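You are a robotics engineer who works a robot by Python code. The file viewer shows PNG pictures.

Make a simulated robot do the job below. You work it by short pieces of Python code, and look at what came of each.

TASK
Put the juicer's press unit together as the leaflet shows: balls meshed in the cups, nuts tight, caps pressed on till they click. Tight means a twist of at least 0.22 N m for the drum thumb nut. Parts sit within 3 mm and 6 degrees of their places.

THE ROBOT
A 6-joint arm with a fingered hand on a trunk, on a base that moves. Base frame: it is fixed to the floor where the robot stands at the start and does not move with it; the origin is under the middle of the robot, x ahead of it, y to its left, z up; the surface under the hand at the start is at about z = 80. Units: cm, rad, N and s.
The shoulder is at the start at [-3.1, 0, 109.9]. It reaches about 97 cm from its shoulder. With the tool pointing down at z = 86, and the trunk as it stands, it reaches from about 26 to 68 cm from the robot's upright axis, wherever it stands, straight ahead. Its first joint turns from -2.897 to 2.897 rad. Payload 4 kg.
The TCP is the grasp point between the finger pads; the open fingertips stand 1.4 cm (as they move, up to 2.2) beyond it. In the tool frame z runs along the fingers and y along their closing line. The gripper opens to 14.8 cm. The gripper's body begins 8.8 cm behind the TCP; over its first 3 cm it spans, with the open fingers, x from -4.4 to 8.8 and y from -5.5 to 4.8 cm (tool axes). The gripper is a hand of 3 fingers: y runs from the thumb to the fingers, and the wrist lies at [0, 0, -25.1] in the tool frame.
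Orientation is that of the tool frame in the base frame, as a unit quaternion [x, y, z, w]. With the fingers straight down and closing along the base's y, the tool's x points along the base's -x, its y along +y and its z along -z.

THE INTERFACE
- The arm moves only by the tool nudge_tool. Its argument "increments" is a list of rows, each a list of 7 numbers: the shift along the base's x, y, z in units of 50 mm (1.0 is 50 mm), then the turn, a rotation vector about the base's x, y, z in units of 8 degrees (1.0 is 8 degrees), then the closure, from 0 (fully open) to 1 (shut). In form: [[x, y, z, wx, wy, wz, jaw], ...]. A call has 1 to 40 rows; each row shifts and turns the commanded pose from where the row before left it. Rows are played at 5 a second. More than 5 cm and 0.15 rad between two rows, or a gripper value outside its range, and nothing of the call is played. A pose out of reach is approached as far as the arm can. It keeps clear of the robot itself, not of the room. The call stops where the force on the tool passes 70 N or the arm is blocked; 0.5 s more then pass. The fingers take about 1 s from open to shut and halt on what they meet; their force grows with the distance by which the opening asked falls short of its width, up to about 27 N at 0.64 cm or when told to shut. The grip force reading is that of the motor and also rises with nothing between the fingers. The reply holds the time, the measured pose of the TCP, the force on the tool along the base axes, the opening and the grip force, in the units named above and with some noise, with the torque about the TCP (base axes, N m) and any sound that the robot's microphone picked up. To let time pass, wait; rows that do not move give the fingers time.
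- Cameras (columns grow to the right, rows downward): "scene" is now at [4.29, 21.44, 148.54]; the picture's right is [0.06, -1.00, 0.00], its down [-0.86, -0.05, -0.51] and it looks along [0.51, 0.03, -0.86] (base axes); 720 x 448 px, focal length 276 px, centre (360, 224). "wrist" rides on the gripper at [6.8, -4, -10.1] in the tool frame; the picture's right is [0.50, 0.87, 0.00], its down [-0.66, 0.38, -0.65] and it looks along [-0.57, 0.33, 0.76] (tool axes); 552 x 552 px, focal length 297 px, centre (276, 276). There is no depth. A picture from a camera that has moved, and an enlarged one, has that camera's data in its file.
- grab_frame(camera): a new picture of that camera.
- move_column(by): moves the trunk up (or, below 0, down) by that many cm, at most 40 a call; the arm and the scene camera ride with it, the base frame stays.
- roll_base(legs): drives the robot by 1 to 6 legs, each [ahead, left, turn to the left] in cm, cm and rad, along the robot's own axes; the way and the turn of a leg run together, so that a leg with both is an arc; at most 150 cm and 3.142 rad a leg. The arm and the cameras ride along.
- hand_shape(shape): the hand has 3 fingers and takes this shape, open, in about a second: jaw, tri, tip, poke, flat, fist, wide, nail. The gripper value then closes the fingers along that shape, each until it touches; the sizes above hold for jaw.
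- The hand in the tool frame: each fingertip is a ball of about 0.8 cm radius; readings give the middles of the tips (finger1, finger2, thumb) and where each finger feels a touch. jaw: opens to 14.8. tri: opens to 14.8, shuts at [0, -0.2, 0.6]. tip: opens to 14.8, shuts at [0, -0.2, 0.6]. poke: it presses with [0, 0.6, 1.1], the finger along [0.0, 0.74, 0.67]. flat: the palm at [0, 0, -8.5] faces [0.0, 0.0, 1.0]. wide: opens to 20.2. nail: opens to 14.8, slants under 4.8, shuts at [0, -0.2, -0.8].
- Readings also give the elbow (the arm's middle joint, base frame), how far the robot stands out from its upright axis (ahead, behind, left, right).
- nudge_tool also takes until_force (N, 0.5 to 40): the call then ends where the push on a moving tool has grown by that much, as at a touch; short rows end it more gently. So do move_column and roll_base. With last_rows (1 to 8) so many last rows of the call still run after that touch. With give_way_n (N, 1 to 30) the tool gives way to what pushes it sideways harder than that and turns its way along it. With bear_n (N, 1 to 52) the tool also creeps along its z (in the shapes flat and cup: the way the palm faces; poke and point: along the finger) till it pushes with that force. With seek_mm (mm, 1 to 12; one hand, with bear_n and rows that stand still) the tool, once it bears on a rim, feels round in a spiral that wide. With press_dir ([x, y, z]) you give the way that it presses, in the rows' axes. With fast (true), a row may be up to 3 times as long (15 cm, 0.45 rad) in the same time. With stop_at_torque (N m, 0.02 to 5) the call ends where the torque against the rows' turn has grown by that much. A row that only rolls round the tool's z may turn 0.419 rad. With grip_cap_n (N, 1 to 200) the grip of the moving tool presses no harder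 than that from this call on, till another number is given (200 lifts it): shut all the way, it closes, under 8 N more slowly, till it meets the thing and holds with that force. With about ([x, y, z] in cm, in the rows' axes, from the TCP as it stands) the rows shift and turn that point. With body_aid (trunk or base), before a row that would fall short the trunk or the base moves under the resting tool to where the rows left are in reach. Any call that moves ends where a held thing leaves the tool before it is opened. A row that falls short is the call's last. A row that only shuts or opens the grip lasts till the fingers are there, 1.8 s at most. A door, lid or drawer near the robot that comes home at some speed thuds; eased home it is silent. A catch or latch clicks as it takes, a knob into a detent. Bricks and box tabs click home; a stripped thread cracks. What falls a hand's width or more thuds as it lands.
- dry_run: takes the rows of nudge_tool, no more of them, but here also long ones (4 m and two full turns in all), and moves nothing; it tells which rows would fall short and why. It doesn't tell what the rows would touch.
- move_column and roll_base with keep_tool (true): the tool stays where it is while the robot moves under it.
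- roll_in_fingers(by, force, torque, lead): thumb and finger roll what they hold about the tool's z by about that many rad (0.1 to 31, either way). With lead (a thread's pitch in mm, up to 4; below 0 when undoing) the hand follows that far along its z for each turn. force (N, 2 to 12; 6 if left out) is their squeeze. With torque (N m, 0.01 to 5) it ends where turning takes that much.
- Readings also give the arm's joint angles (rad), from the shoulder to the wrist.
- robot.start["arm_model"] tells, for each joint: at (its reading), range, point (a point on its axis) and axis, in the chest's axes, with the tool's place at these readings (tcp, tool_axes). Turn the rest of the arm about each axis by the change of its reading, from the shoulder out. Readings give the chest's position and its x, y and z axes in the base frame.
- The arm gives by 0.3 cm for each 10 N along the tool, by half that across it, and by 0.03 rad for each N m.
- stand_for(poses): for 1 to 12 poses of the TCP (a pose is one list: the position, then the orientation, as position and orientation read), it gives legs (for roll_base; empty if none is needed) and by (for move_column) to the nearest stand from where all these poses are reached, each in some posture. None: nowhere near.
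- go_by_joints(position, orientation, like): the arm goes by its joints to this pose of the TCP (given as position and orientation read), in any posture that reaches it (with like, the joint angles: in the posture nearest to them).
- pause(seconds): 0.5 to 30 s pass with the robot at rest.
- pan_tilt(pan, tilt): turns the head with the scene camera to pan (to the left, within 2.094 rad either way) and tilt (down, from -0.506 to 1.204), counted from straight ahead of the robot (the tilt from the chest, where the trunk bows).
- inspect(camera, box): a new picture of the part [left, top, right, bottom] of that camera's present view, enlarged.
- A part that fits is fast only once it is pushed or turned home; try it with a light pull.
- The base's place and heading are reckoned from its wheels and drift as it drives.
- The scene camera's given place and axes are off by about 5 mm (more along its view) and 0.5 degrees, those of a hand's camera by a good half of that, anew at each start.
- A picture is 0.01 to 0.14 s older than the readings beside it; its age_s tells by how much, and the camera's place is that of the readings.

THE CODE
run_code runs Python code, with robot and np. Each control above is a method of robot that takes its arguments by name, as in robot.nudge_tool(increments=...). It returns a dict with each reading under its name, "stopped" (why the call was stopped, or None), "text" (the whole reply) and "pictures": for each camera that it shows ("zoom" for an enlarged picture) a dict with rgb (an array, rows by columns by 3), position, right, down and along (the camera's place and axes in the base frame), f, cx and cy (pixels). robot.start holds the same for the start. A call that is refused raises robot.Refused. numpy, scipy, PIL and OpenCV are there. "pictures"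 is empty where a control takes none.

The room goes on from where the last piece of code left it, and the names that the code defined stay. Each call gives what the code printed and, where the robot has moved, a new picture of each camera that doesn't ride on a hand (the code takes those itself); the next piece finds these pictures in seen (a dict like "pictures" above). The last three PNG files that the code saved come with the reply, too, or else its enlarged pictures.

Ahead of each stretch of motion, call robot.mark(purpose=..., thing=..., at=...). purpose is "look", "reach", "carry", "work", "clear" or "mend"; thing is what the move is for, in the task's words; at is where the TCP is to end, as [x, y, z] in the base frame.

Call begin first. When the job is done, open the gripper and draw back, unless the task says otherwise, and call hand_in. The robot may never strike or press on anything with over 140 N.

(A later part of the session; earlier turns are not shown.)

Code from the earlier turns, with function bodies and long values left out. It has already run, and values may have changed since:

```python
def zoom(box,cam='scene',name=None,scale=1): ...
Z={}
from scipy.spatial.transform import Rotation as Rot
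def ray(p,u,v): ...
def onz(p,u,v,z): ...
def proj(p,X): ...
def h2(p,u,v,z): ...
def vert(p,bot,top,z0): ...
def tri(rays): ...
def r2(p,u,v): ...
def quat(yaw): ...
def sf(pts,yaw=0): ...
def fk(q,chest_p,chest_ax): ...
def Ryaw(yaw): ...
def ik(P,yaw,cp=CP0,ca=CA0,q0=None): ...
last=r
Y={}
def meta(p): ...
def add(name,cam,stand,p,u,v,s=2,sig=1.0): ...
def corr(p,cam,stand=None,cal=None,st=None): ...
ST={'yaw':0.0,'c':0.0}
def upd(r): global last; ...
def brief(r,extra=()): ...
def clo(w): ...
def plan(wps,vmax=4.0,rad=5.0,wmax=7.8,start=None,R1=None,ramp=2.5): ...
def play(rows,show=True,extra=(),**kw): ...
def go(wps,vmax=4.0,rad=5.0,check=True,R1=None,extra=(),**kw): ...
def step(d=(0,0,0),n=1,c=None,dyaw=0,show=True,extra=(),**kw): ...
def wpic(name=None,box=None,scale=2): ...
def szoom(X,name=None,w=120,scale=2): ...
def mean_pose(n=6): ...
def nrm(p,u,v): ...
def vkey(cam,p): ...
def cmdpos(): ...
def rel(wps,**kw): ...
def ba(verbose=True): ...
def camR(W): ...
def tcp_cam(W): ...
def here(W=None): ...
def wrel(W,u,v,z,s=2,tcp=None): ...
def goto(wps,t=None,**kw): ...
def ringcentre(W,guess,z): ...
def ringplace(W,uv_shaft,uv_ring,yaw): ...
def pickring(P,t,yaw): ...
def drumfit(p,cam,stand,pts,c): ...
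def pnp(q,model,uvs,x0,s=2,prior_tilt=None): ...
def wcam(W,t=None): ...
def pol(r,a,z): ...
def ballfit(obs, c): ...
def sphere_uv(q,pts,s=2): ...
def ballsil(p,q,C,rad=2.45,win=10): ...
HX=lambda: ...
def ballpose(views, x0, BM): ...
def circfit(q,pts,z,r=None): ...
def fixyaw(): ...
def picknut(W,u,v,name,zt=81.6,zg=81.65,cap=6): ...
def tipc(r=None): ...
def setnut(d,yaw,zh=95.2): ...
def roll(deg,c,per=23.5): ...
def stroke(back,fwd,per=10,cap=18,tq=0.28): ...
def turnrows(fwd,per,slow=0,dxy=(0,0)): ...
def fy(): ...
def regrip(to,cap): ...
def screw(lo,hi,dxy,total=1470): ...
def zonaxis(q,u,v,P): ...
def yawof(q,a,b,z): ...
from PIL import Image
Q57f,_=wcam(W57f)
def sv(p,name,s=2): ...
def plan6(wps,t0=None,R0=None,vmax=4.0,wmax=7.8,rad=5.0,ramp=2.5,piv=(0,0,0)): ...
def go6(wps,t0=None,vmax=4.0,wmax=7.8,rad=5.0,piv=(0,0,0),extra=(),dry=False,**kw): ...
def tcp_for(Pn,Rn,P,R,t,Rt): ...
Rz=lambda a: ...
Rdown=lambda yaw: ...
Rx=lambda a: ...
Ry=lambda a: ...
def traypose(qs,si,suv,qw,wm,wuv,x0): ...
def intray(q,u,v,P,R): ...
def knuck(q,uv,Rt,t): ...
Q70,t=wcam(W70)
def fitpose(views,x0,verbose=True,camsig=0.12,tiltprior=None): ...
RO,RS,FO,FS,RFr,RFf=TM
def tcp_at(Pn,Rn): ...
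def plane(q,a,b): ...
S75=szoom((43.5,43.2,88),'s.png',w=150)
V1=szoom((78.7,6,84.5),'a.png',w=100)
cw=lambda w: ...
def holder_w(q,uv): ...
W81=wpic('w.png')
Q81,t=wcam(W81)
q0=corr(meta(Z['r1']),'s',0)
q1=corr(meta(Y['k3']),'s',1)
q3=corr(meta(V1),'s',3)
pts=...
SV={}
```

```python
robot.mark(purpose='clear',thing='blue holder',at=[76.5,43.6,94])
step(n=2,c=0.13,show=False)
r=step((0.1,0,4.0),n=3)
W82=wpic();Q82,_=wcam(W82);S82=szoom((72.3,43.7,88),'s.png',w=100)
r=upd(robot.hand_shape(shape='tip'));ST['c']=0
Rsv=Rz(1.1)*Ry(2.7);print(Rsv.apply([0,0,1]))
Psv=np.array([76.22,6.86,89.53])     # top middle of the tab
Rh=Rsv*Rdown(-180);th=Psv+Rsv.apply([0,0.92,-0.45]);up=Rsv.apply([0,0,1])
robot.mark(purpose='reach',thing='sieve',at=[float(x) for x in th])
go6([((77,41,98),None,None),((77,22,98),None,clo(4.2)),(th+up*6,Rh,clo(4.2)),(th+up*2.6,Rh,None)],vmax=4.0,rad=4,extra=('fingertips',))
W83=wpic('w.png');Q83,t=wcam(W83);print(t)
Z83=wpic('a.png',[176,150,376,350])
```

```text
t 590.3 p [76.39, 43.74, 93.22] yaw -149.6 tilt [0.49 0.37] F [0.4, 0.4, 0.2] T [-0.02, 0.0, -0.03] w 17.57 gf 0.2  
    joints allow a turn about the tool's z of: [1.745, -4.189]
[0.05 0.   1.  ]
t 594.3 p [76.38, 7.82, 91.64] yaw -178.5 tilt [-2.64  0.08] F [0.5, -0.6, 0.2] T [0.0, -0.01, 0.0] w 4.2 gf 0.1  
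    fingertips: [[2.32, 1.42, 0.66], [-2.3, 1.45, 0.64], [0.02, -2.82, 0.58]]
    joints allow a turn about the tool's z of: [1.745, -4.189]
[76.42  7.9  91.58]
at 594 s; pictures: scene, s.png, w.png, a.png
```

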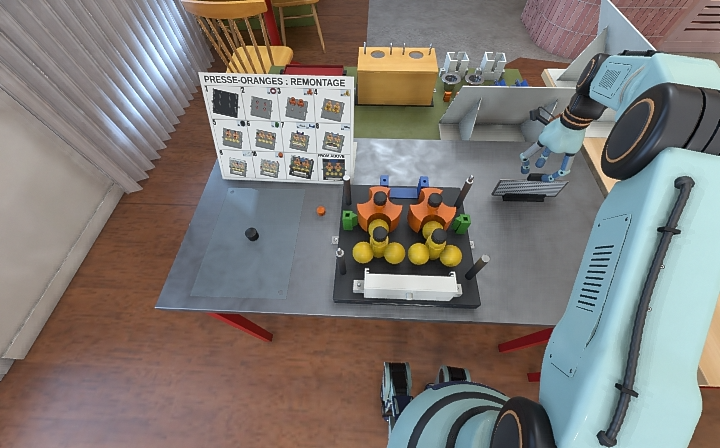

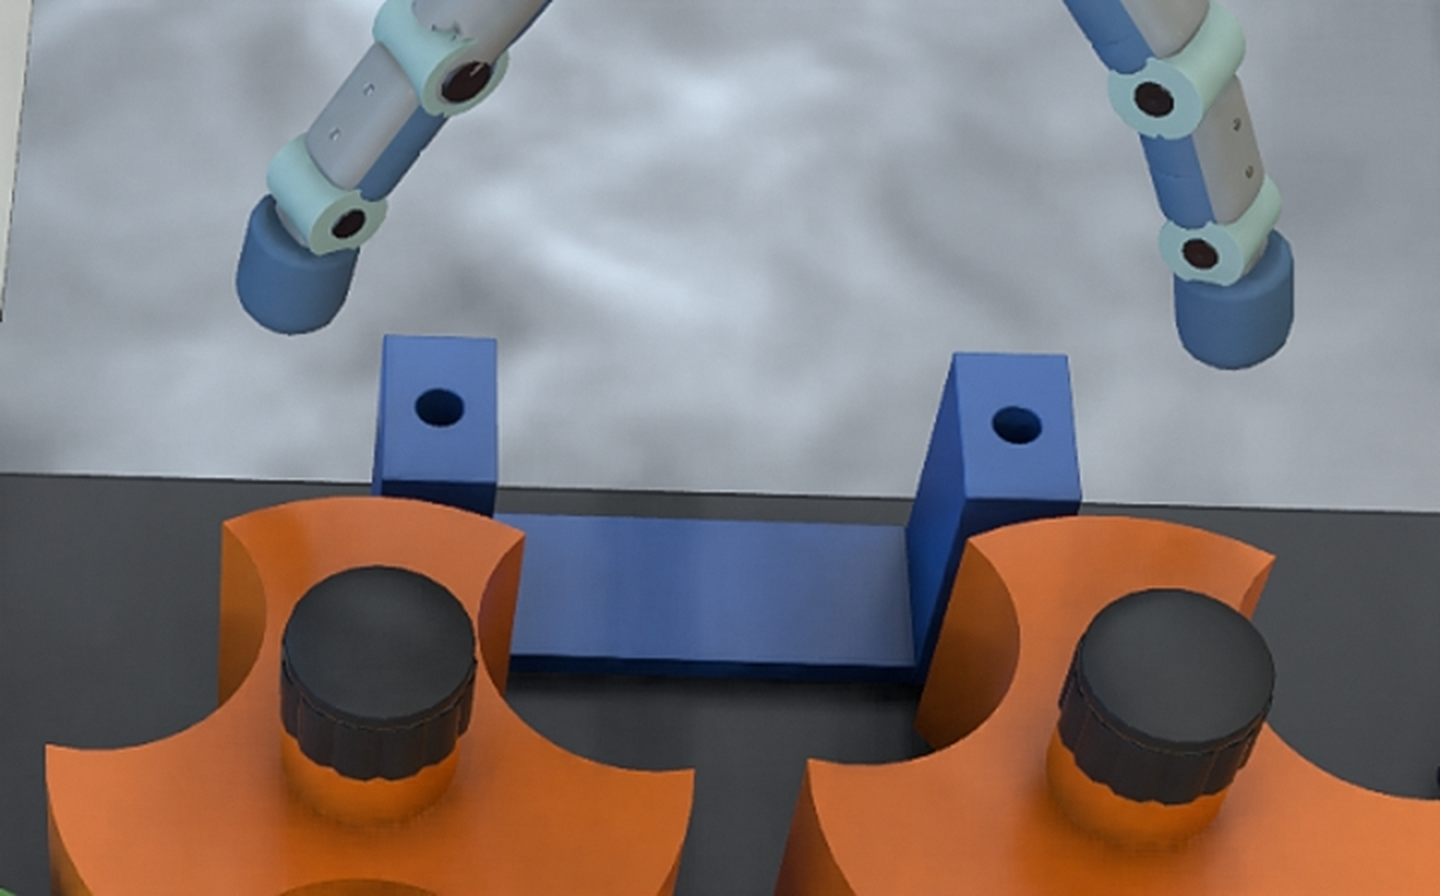

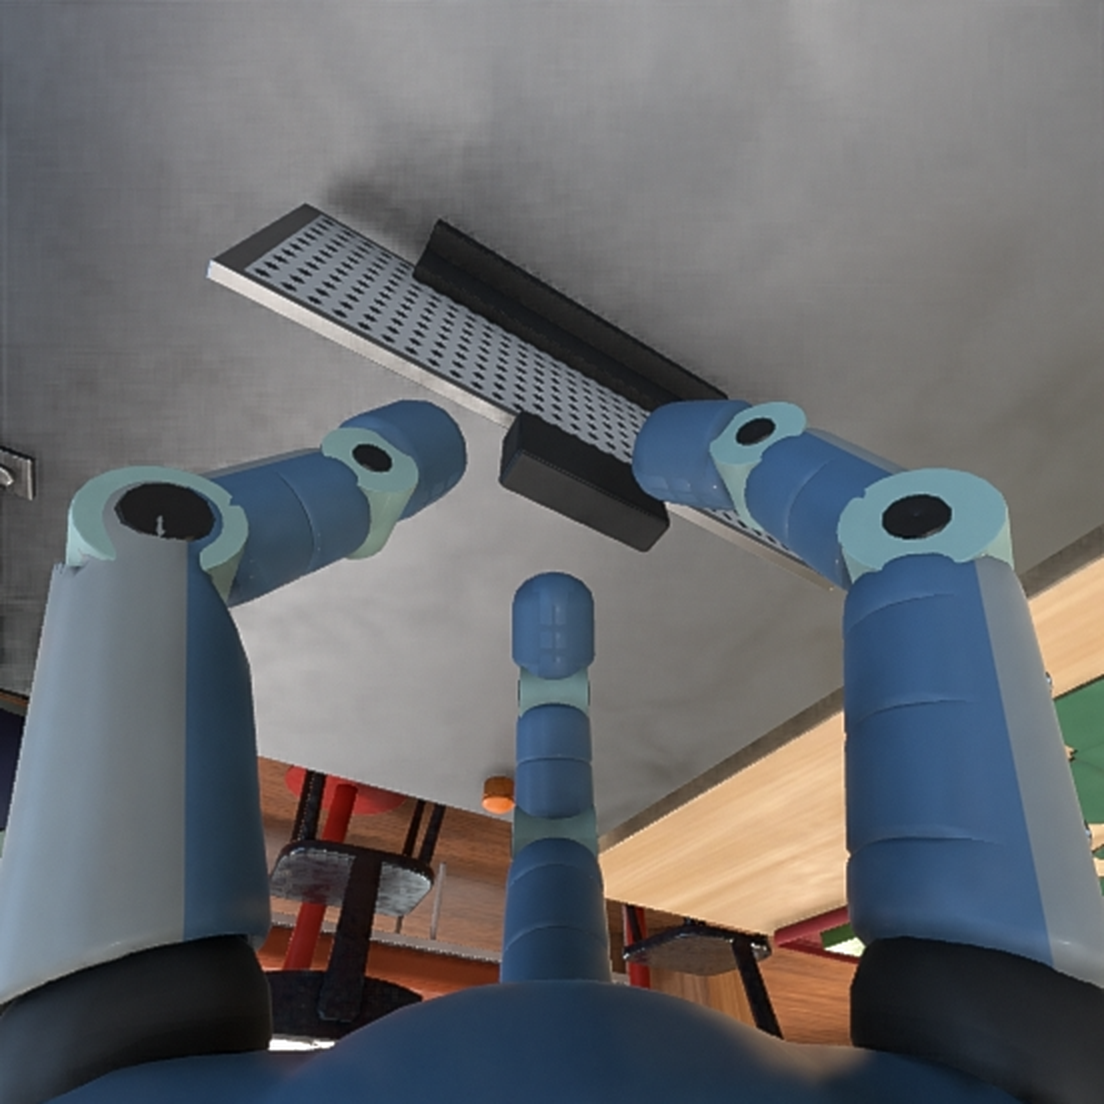

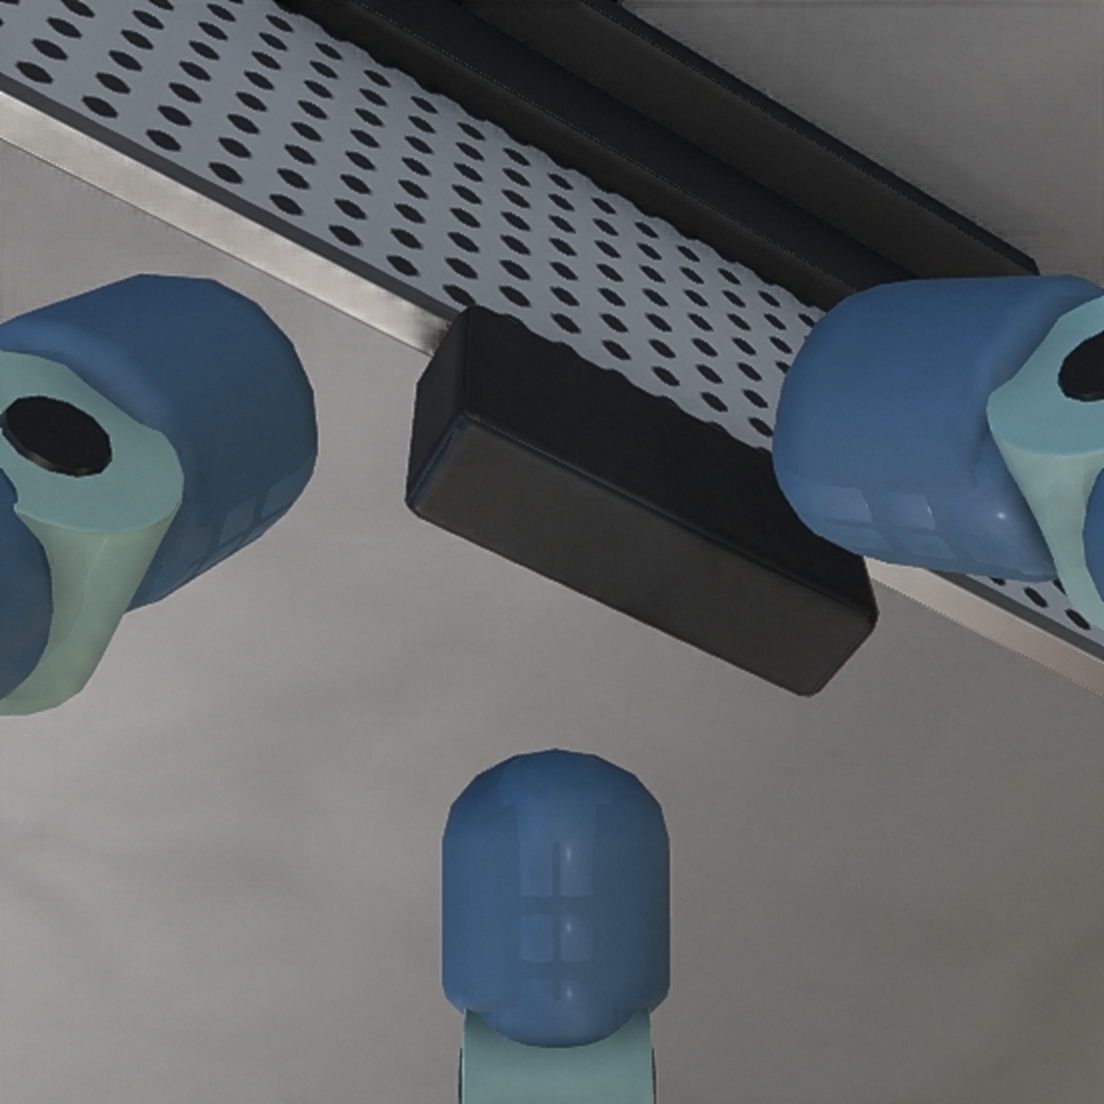

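```python
qz,_=wcam(Z83,t)
def sub(q,qz,uv):
    "pixel of a zoom as a pixel of the full picture"
    o,d=r2(qz,*uv);return proj(q,o+d*15)*2
vw=(Q83,[((.2,9.54,-2.1),(211,260)),((-.2,9.54,-2.1),(207,277)),((.2,8.98,-2.42),(244,268)),((.2,8.96,-8.43),(324,214)),((.2,9.54,-8.7),(305,203)),((.55,2.13,0),sub(Q83,qz,(462,415))),((-.55,2.13,0),sub(Q83,qz,(405,505))),((.55,-2.13,0),sub(Q83,qz,(880,618))),((-.55,-2.13,0),sub(Q83,qz,(812,698)))],[((-.2,9.54,-2.1),(-.2,-9.54,-2.1),sub(Q83,qz,(1103,695))),((.2,9.54,-2.1),(.2,-9.54,-2.1),sub(Q83,qz,(1103,661)))])
Pv,Rv,_=fitpose([vw],[76.2,6.86,89.5,0,0.04,0.02])
Rh=Rz(1.1)*Ry(2.7)*Rdown(-180);th=Pv+Rv.apply([0,0.92,-0.45]);print(th)
go6([(th+up*1.3,Rh,clo(4.2)),(th,Rh,None)],t0=t,vmax=2.0)
r=step(n=3,c=1.0,grip_cap_n=8,extra=('fingertips',))
r=upd(robot.pause(seconds=0.5));brief(r,('fingertips',))
W84=wpic('w.png');Q84,t=wcam(W84);print(t)
Z84=wpic('a.png',[176,150,376,350])
```

```text
pos [76.03  6.76 89.63] lean [3.25 0.24] yaw 1.22 rms 0.55 sd [0.25 0.3  0.2 ] cam offs [ 0. -0. -0.]
[75.98  7.68 89.18]
t 595.5 p [75.85, 7.71, 89.28] yaw -179.0 tilt [-2.63 -0.02] F [0.1, 0.3, 0.5] T [0.0, 0.01, 0.01] w 4.24 gf 0.0  
    joints allow a turn about the tool's z of: [1.745, -4.189]
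t 597.4 p [75.91, 7.71, 89.21] yaw -179.0 tilt [-2.75  0.09] F [0.0, -0.6, -0.8] T [0.0, -0.03, 0.03] w 1.64 gf 7.5  
    mean force: [0.08, -0.05, 0.21]
    fingertips: [[1.31, 0.64, 0.52], [-1.09, 0.56, 0.44], [0.04, -1.51, 0.46]]
    touch: [[0.73, 0.59, 0.54], [-0.44, 0.55, 0.43], [-0.02, -0.98, 0.5]]
    joints allow a turn about the tool's z of: [1.745, -4.189]
t 597.9 p [75.92, 7.71, 89.22] yaw -179.0 tilt [-2.75  0.09] F [0.2, 0.5, 0.7] T [-0.02, 0.0, -0.03] w 1.64 gf 7.8  
    mean force: [0.14, 0.2, 0.26]
    fingertips: [[1.31, 0.64, 0.52], [-1.09, 0.56, 0.44], [0.04, -1.51, 0.46]]
    touch: [[0.68, 0.63, 0.53], [-0.56, 0.51, 0.51], [0.03, -1.04, 0.51]]
[75.91  7.72 89.18]
at 598 s; pictures: scene, w.png, a.png
```

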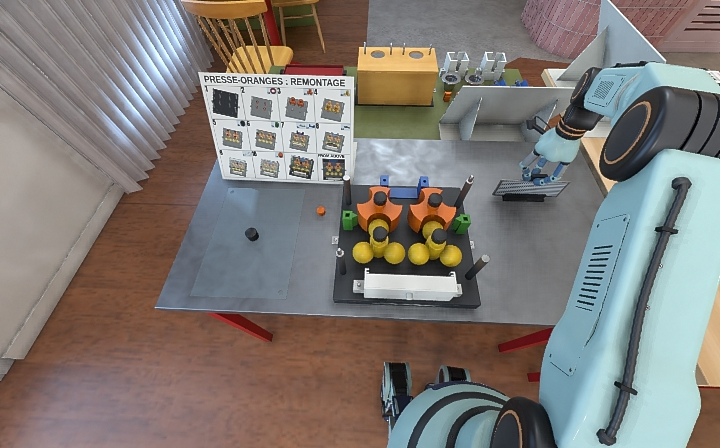

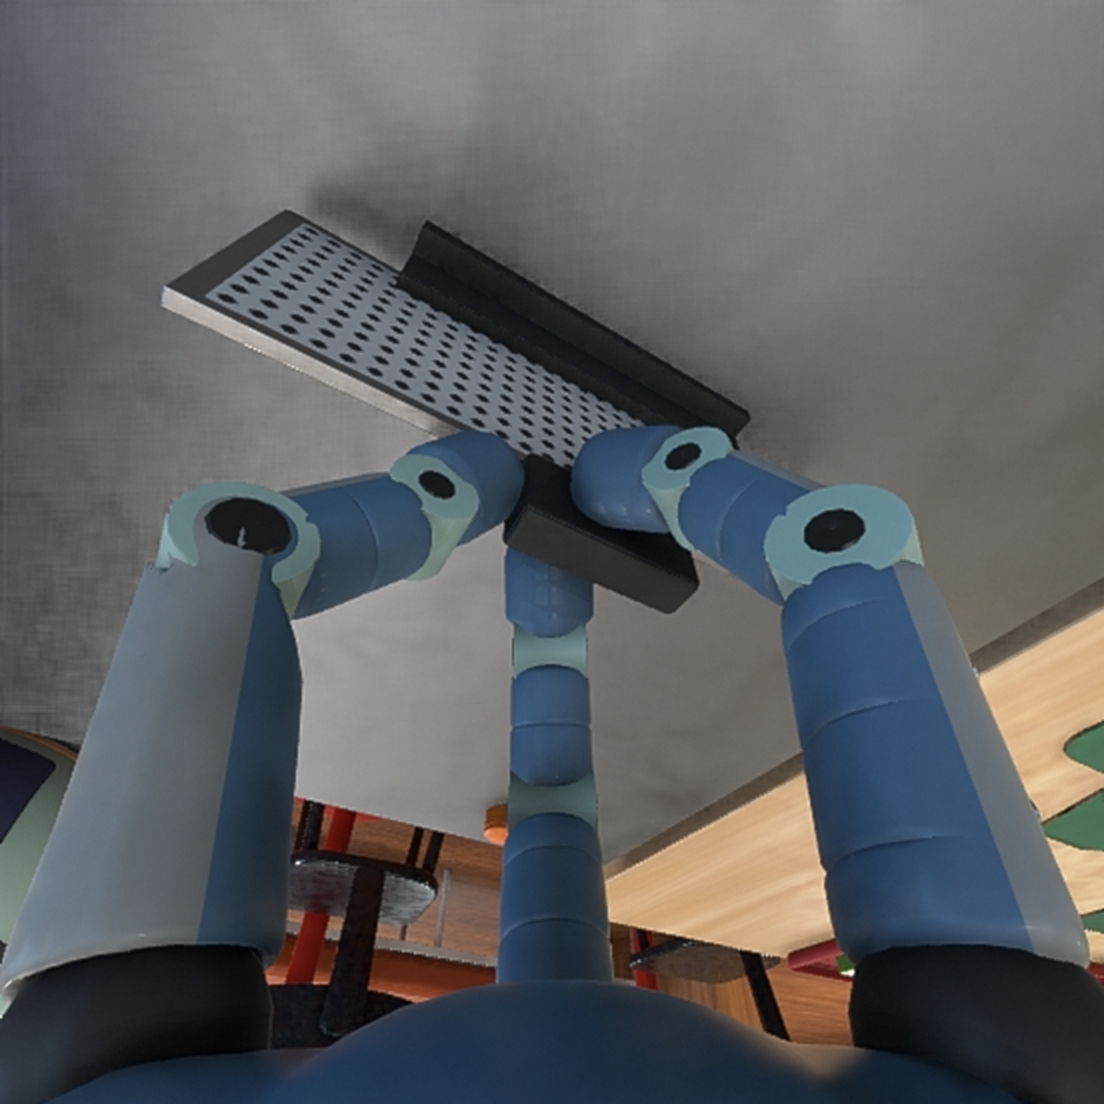

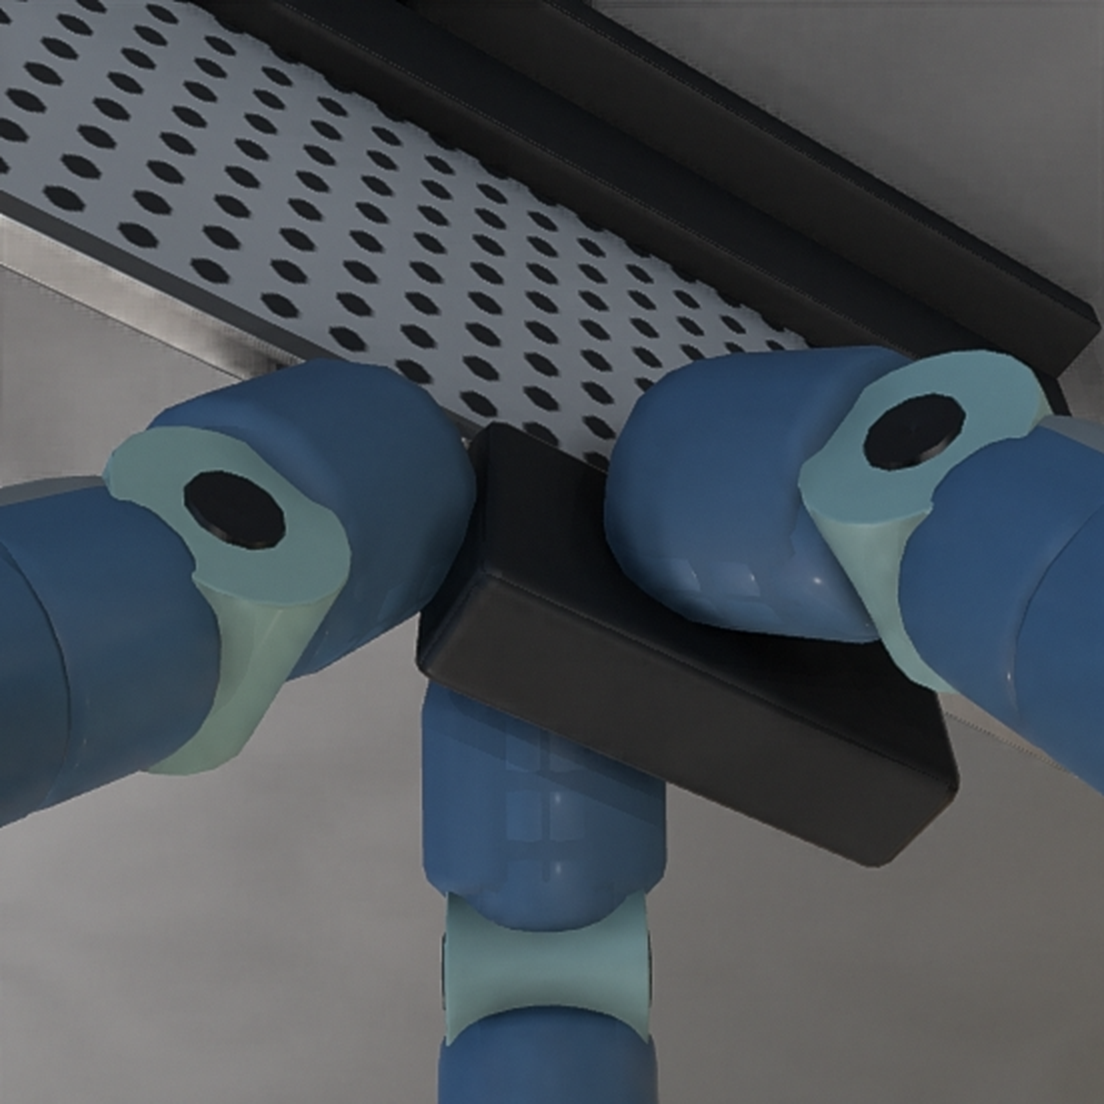

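```python
robot.mark(purpose='carry',thing='sieve',at=[45.2,44.3,92.3])
r=step(up*3.0,n=5,extra=('fingertips',))
W85=wpic('w.png');Q85,t=wcam(W85);print(t)
S85=szoom((76.2,6.9,88),'s.png',w=110)
```

```text
t 599.3 p [76.1, 7.57, 92.34] yaw -179.0 tilt [-2.64  0.09] F [0.1, -0.6, -0.9] T [-0.02, 0.02, 0.01] w 1.68 gf 8.1  
    fingertips: [[1.15, 0.66, 0.5], [-1.05, 0.55, 0.48], [0.03, -1.44, 0.37]]
    touch: [[0.77, 0.64, 0.47], [-0.57, 0.56, 0.44], [0.05, -0.9, 0.5]]
    joints allow a turn about the tool's z of: [1.745, -4.189]
[76.08  7.66 92.31]
at 599 s; pictures: scene, w.png, s.png
```

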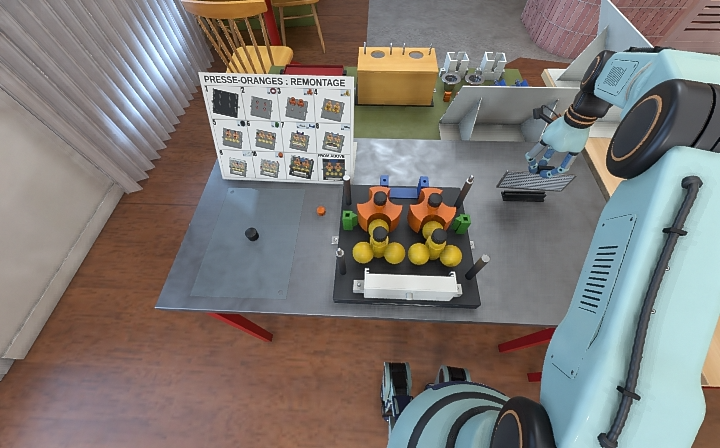

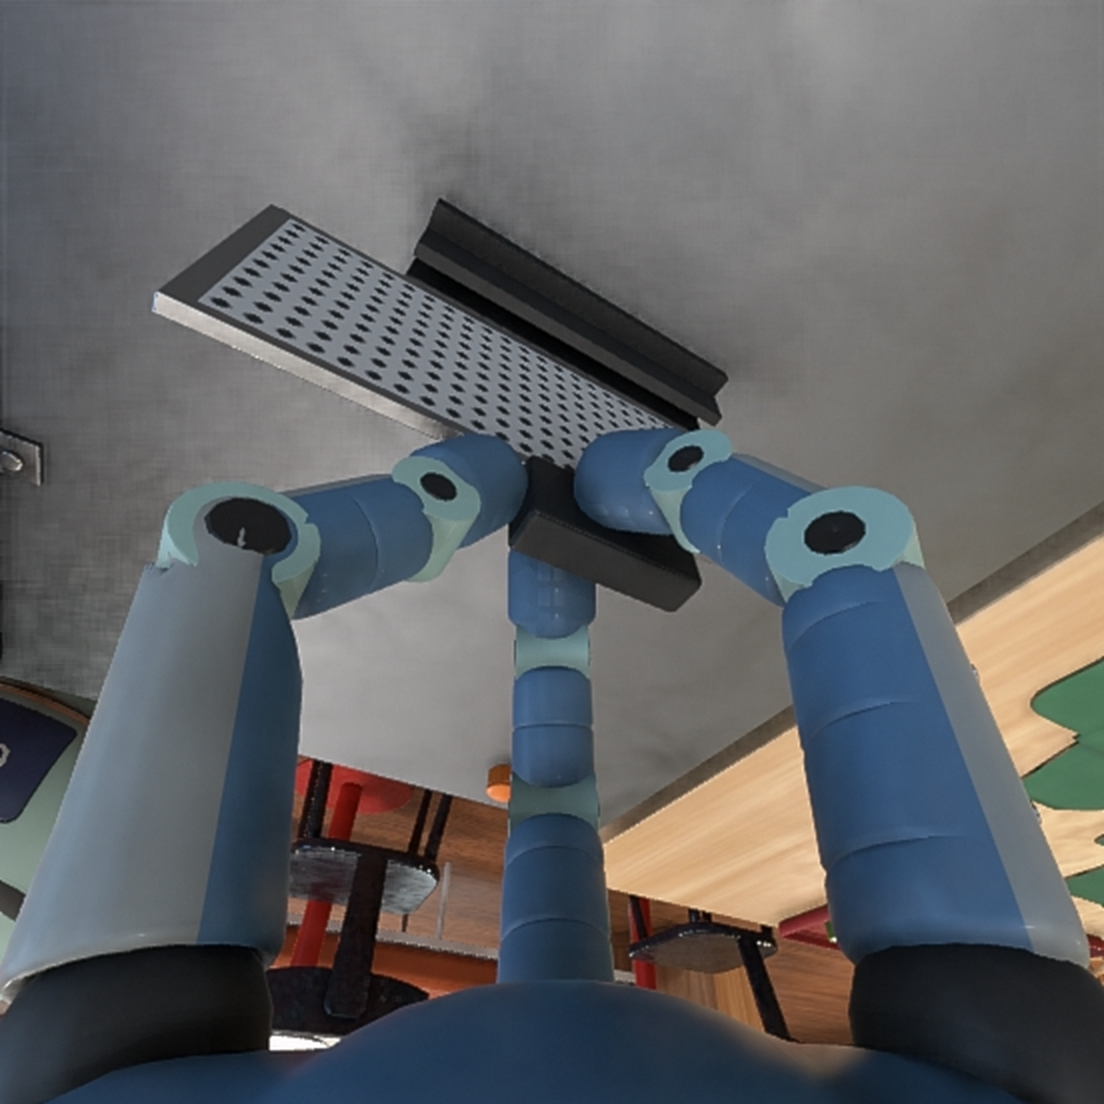

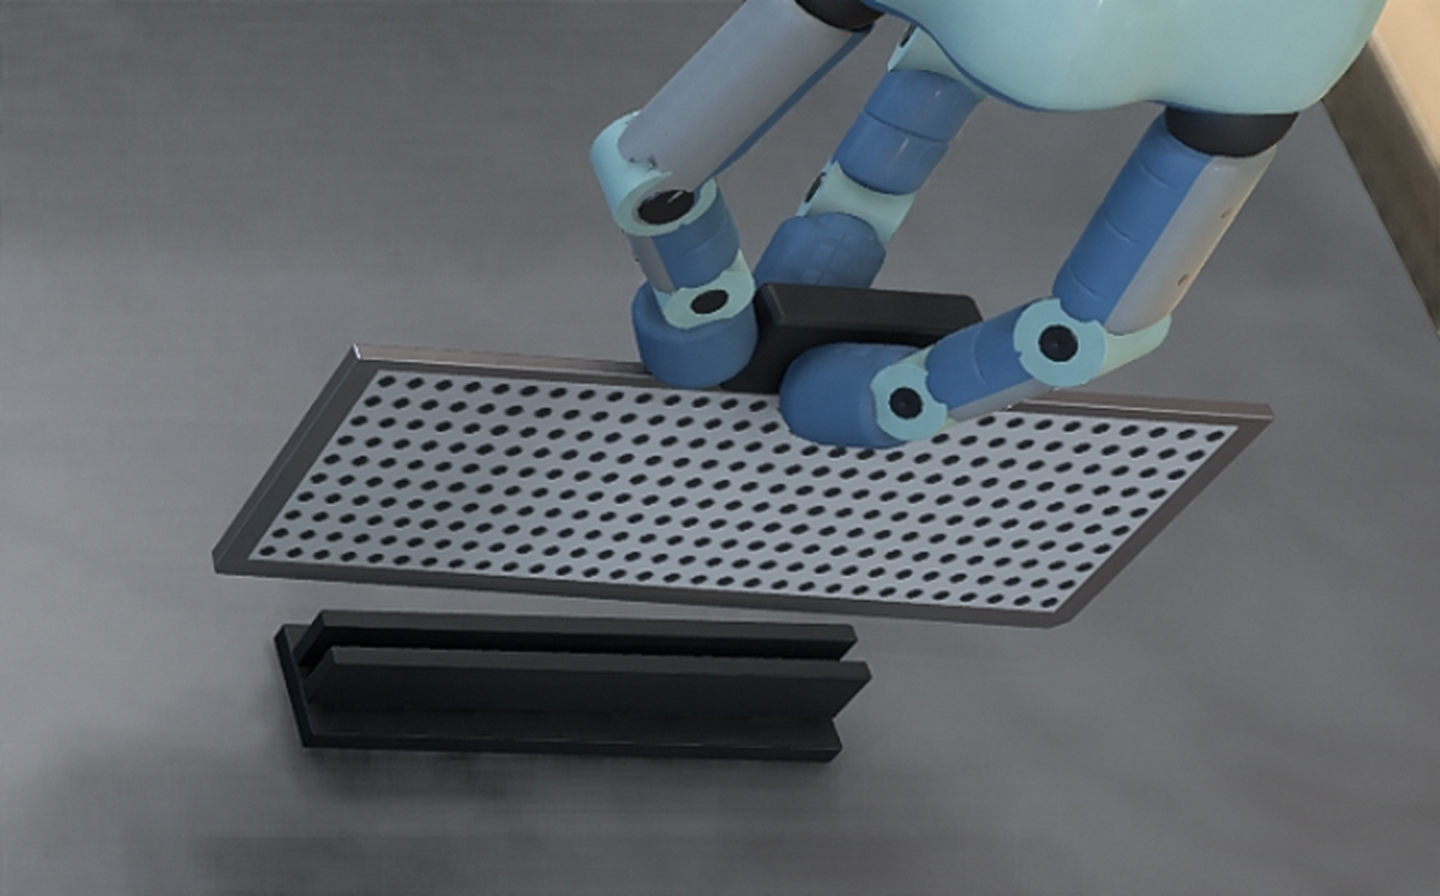

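```python
def sieve_w(q,uv,lines=()):
    M=[(.2,9.54,-2.1),(-.2,9.54,-2.1),(.2,8.98,-2.42),(.2,8.96,-8.43),(.2,9.54,-8.7),(.55,2.13,0),(-.55,2.13,0),(.55,-2.13,0),(-.55,-2.13,0)]
    return (q,[(m,p) for m,p in zip(M,uv) if p is not None],list(lines))
def sieve_s(q,uv):
    M=[(.2,9.54,-2.1),(-.2,9.54,-2.1),(.2,-9.54,-2.1),(-.2,-9.54,-2.1),(-.2,8.98,-2.42),(-.2,-8.98,-2.42),(-.2,8.96,-8.43),(-.2,-8.96,-8.43)]
    return (q,[(m,p) for m,p in zip(M,uv) if p is not None],[])
vw=sieve_w(Q85,[(157,291),(153,310),(198,301),(293,218),(271,204),(534,508),(511,543),(702,585),(675,613)])
vs=sieve_s(corr(meta(S85),'s'),[(354,344),(359,360),(1268,404),(1273,418),(379,372),(1238,427),(248,558),(1052,611)])
x0=[76.2,6.5,92.7,0,0.04,0.02]
fitpose([vw],x0);fitpose([vs],x0);Pv,Rv,offs=fitpose([vw,vs],x0)
Pv=Pv+offs[0]
Rt=Rot.from_quat(last['orientation']);HP=Rt.inv().apply(Pv-t);HR=Rt.inv()*Rv
# the slots
qt=corr(meta(S75),'s')
Ptr,Rtr,_=fitpose([(qt,[(FO,(307,303)),(FS,(300,495)),(RO,(1171,336)),(RS,(1198,531)),((-9.9,-2.285,-6.9),(300,582)),((9.9,-2.285,-6.9),(1115,615))],[])],[43.5,43.2,90.3,0,0,np.radians(-88.8)],tiltprior=0.001)
print('slot L',[h2(qt,u,v,90.35).round(2) for u,v in ((322,316),(321,337))],'slot R',[h2(qt,u,v,90.35).round(2) for u,v in ((1158,349),(1161,369))])
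slotC=np.array([43.53,43.16])+Rz(-88.85).apply([0,1.70,0])[:2];print(slotC)
a,Ra=tcp_at((64,10,104.5),Rz(1.15));c,Rc=tcp_at((*slotC,105.2),Rz(1.15));d,Rd=tcp_at((*slotC,100.1),Rz(1.15));print(a,c,d)
go6([(t+[-0.3,0,3],None,None),(a,Ra,None),(c,Rc,None),(d,Rd,None)],t0=t,vmax=3.5,rad=3.0,extra=('fingertips',))
W86=wpic('w.png');Q86,t=wcam(W86);print(t)
S86=szoom((45.2,43.2,93),'s.png',w=125)
```

```text
pos [76.06  6.27 92.65] lean [ 2.36 -2.54] yaw 0.53 rms 0.93 sd [0.21 0.29 0.24] cam offs [ 0.  0. -0.]
pos [76.37  6.24 92.4 ] lean [ 1.83 -2.27] yaw 0.34 rms 0.41 sd [0.17 0.31 0.18] cam offs [ 0. -0.  0.]
pos [76.13  6.32 92.63] lean [ 2.15 -2.49] yaw 0.58 rms 0.81 sd [0.08 0.19 0.09] cam offs [-0.08 -0.05  0.03  0.08  0.05 -0.03]
pos [43.43 43.21 90.76] lean [-0.01  0.  ] yaw -88.83 rms 0.35 sd [0.06 0.06 0.08] cam offs [0. 0. 0.]
slot L [array([45.35, 52.8 , 90.35]), array([44.84, 52.8 , 90.35])] slot R [array([45.71, 33.55, 90.35]), array([45.23, 33.53, 90.35])]
[45.23 43.19]
[ 64.03  11.38 104.09] [ 45.26  44.57 104.79] [45.26 44.57 99.69]
t 603.6 p [45.06, 44.51, 99.56] yaw -178.6 tilt [-0.66 -2.53] F [-0.5, -0.3, -1.0] T [0.01, 0.01, 0.0] w 1.68 gf 8.1  
    fingertips: [[1.21, 0.86, 0.59], [-1.01, 0.68, 0.62], [0.03, -1.44, 0.37]]
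    touch: [[0.68, 0.78, 0.55], [-0.5, 0.73, 0.65], [-0.08, -1.0, 0.42]]
    joints allow a turn about the tool's z of: [0.873, -5.061]
[45.17 44.58 99.55]
at 604 s; pictures: scene, w.png, s.png
```

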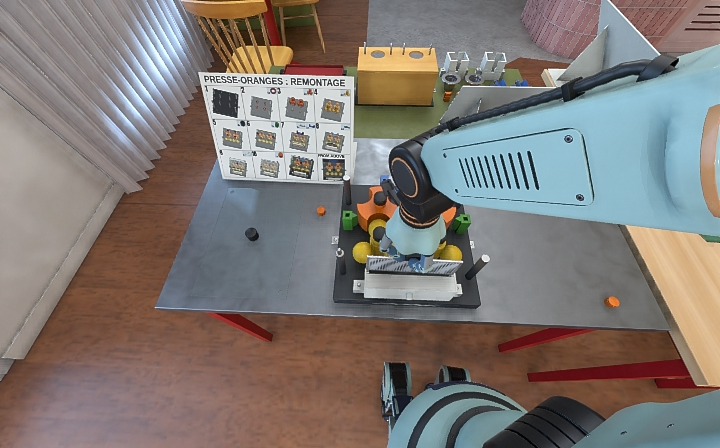

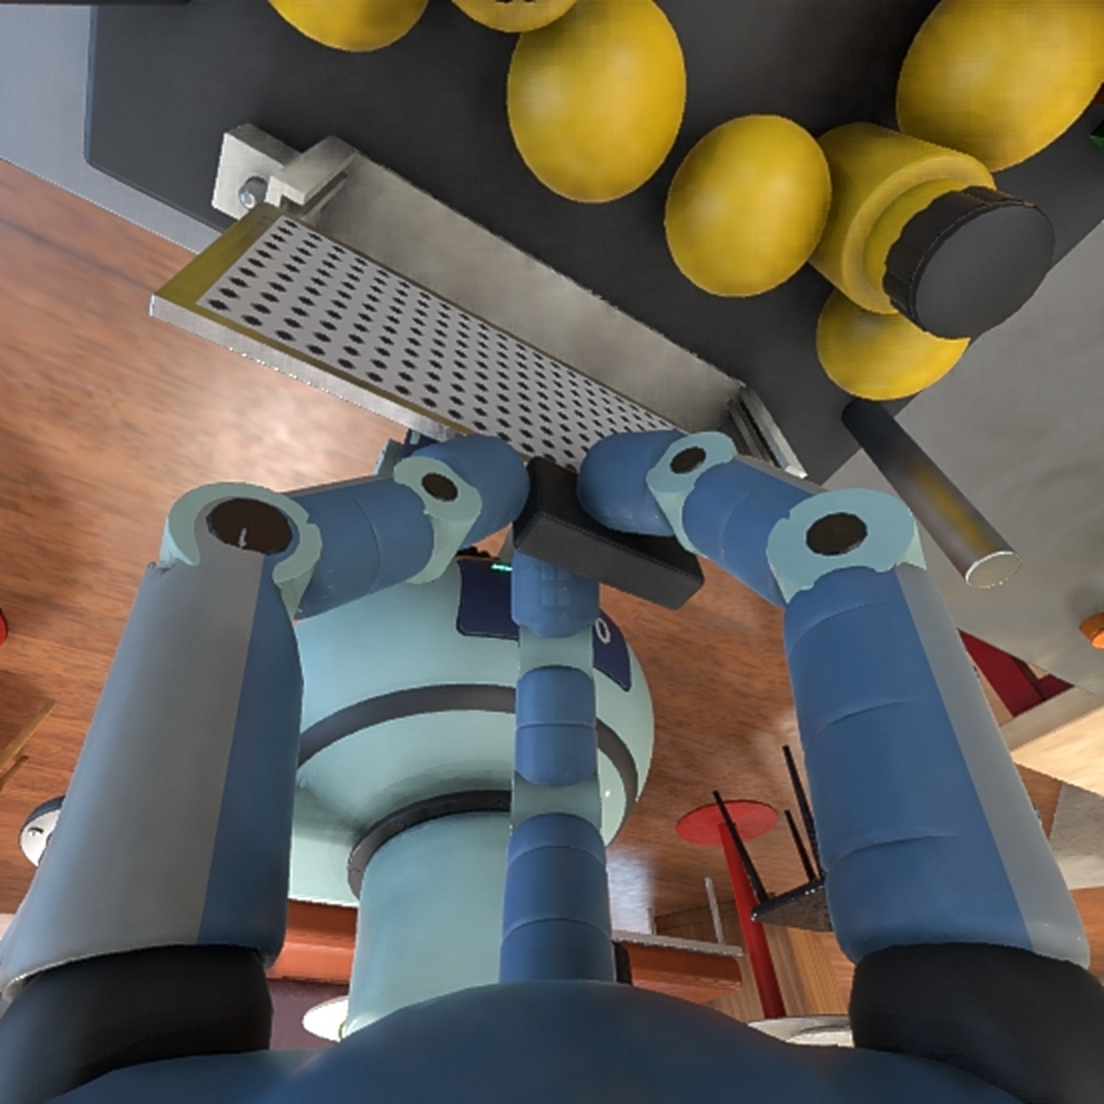

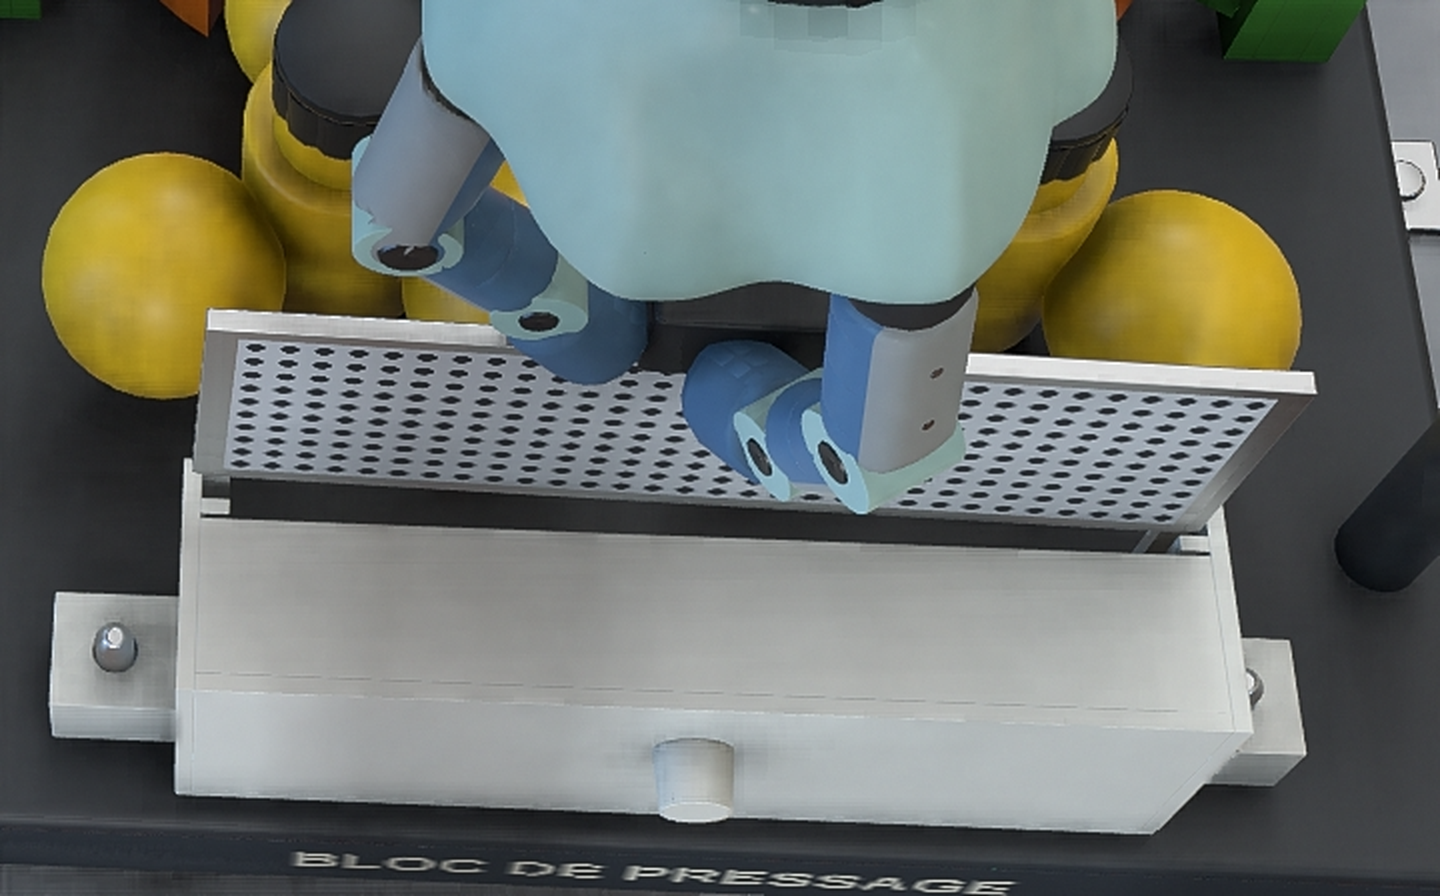

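```python
ZL=wpic('a.png',[70,50,210,190])
SL=szoom((45.2,52.8,91.5),'b.png',w=40);SR=szoom((45.4,33.6,91.5),'c.png',w=40)
```

```text
at 604 s; pictures: a.png, b.png, c.png
```

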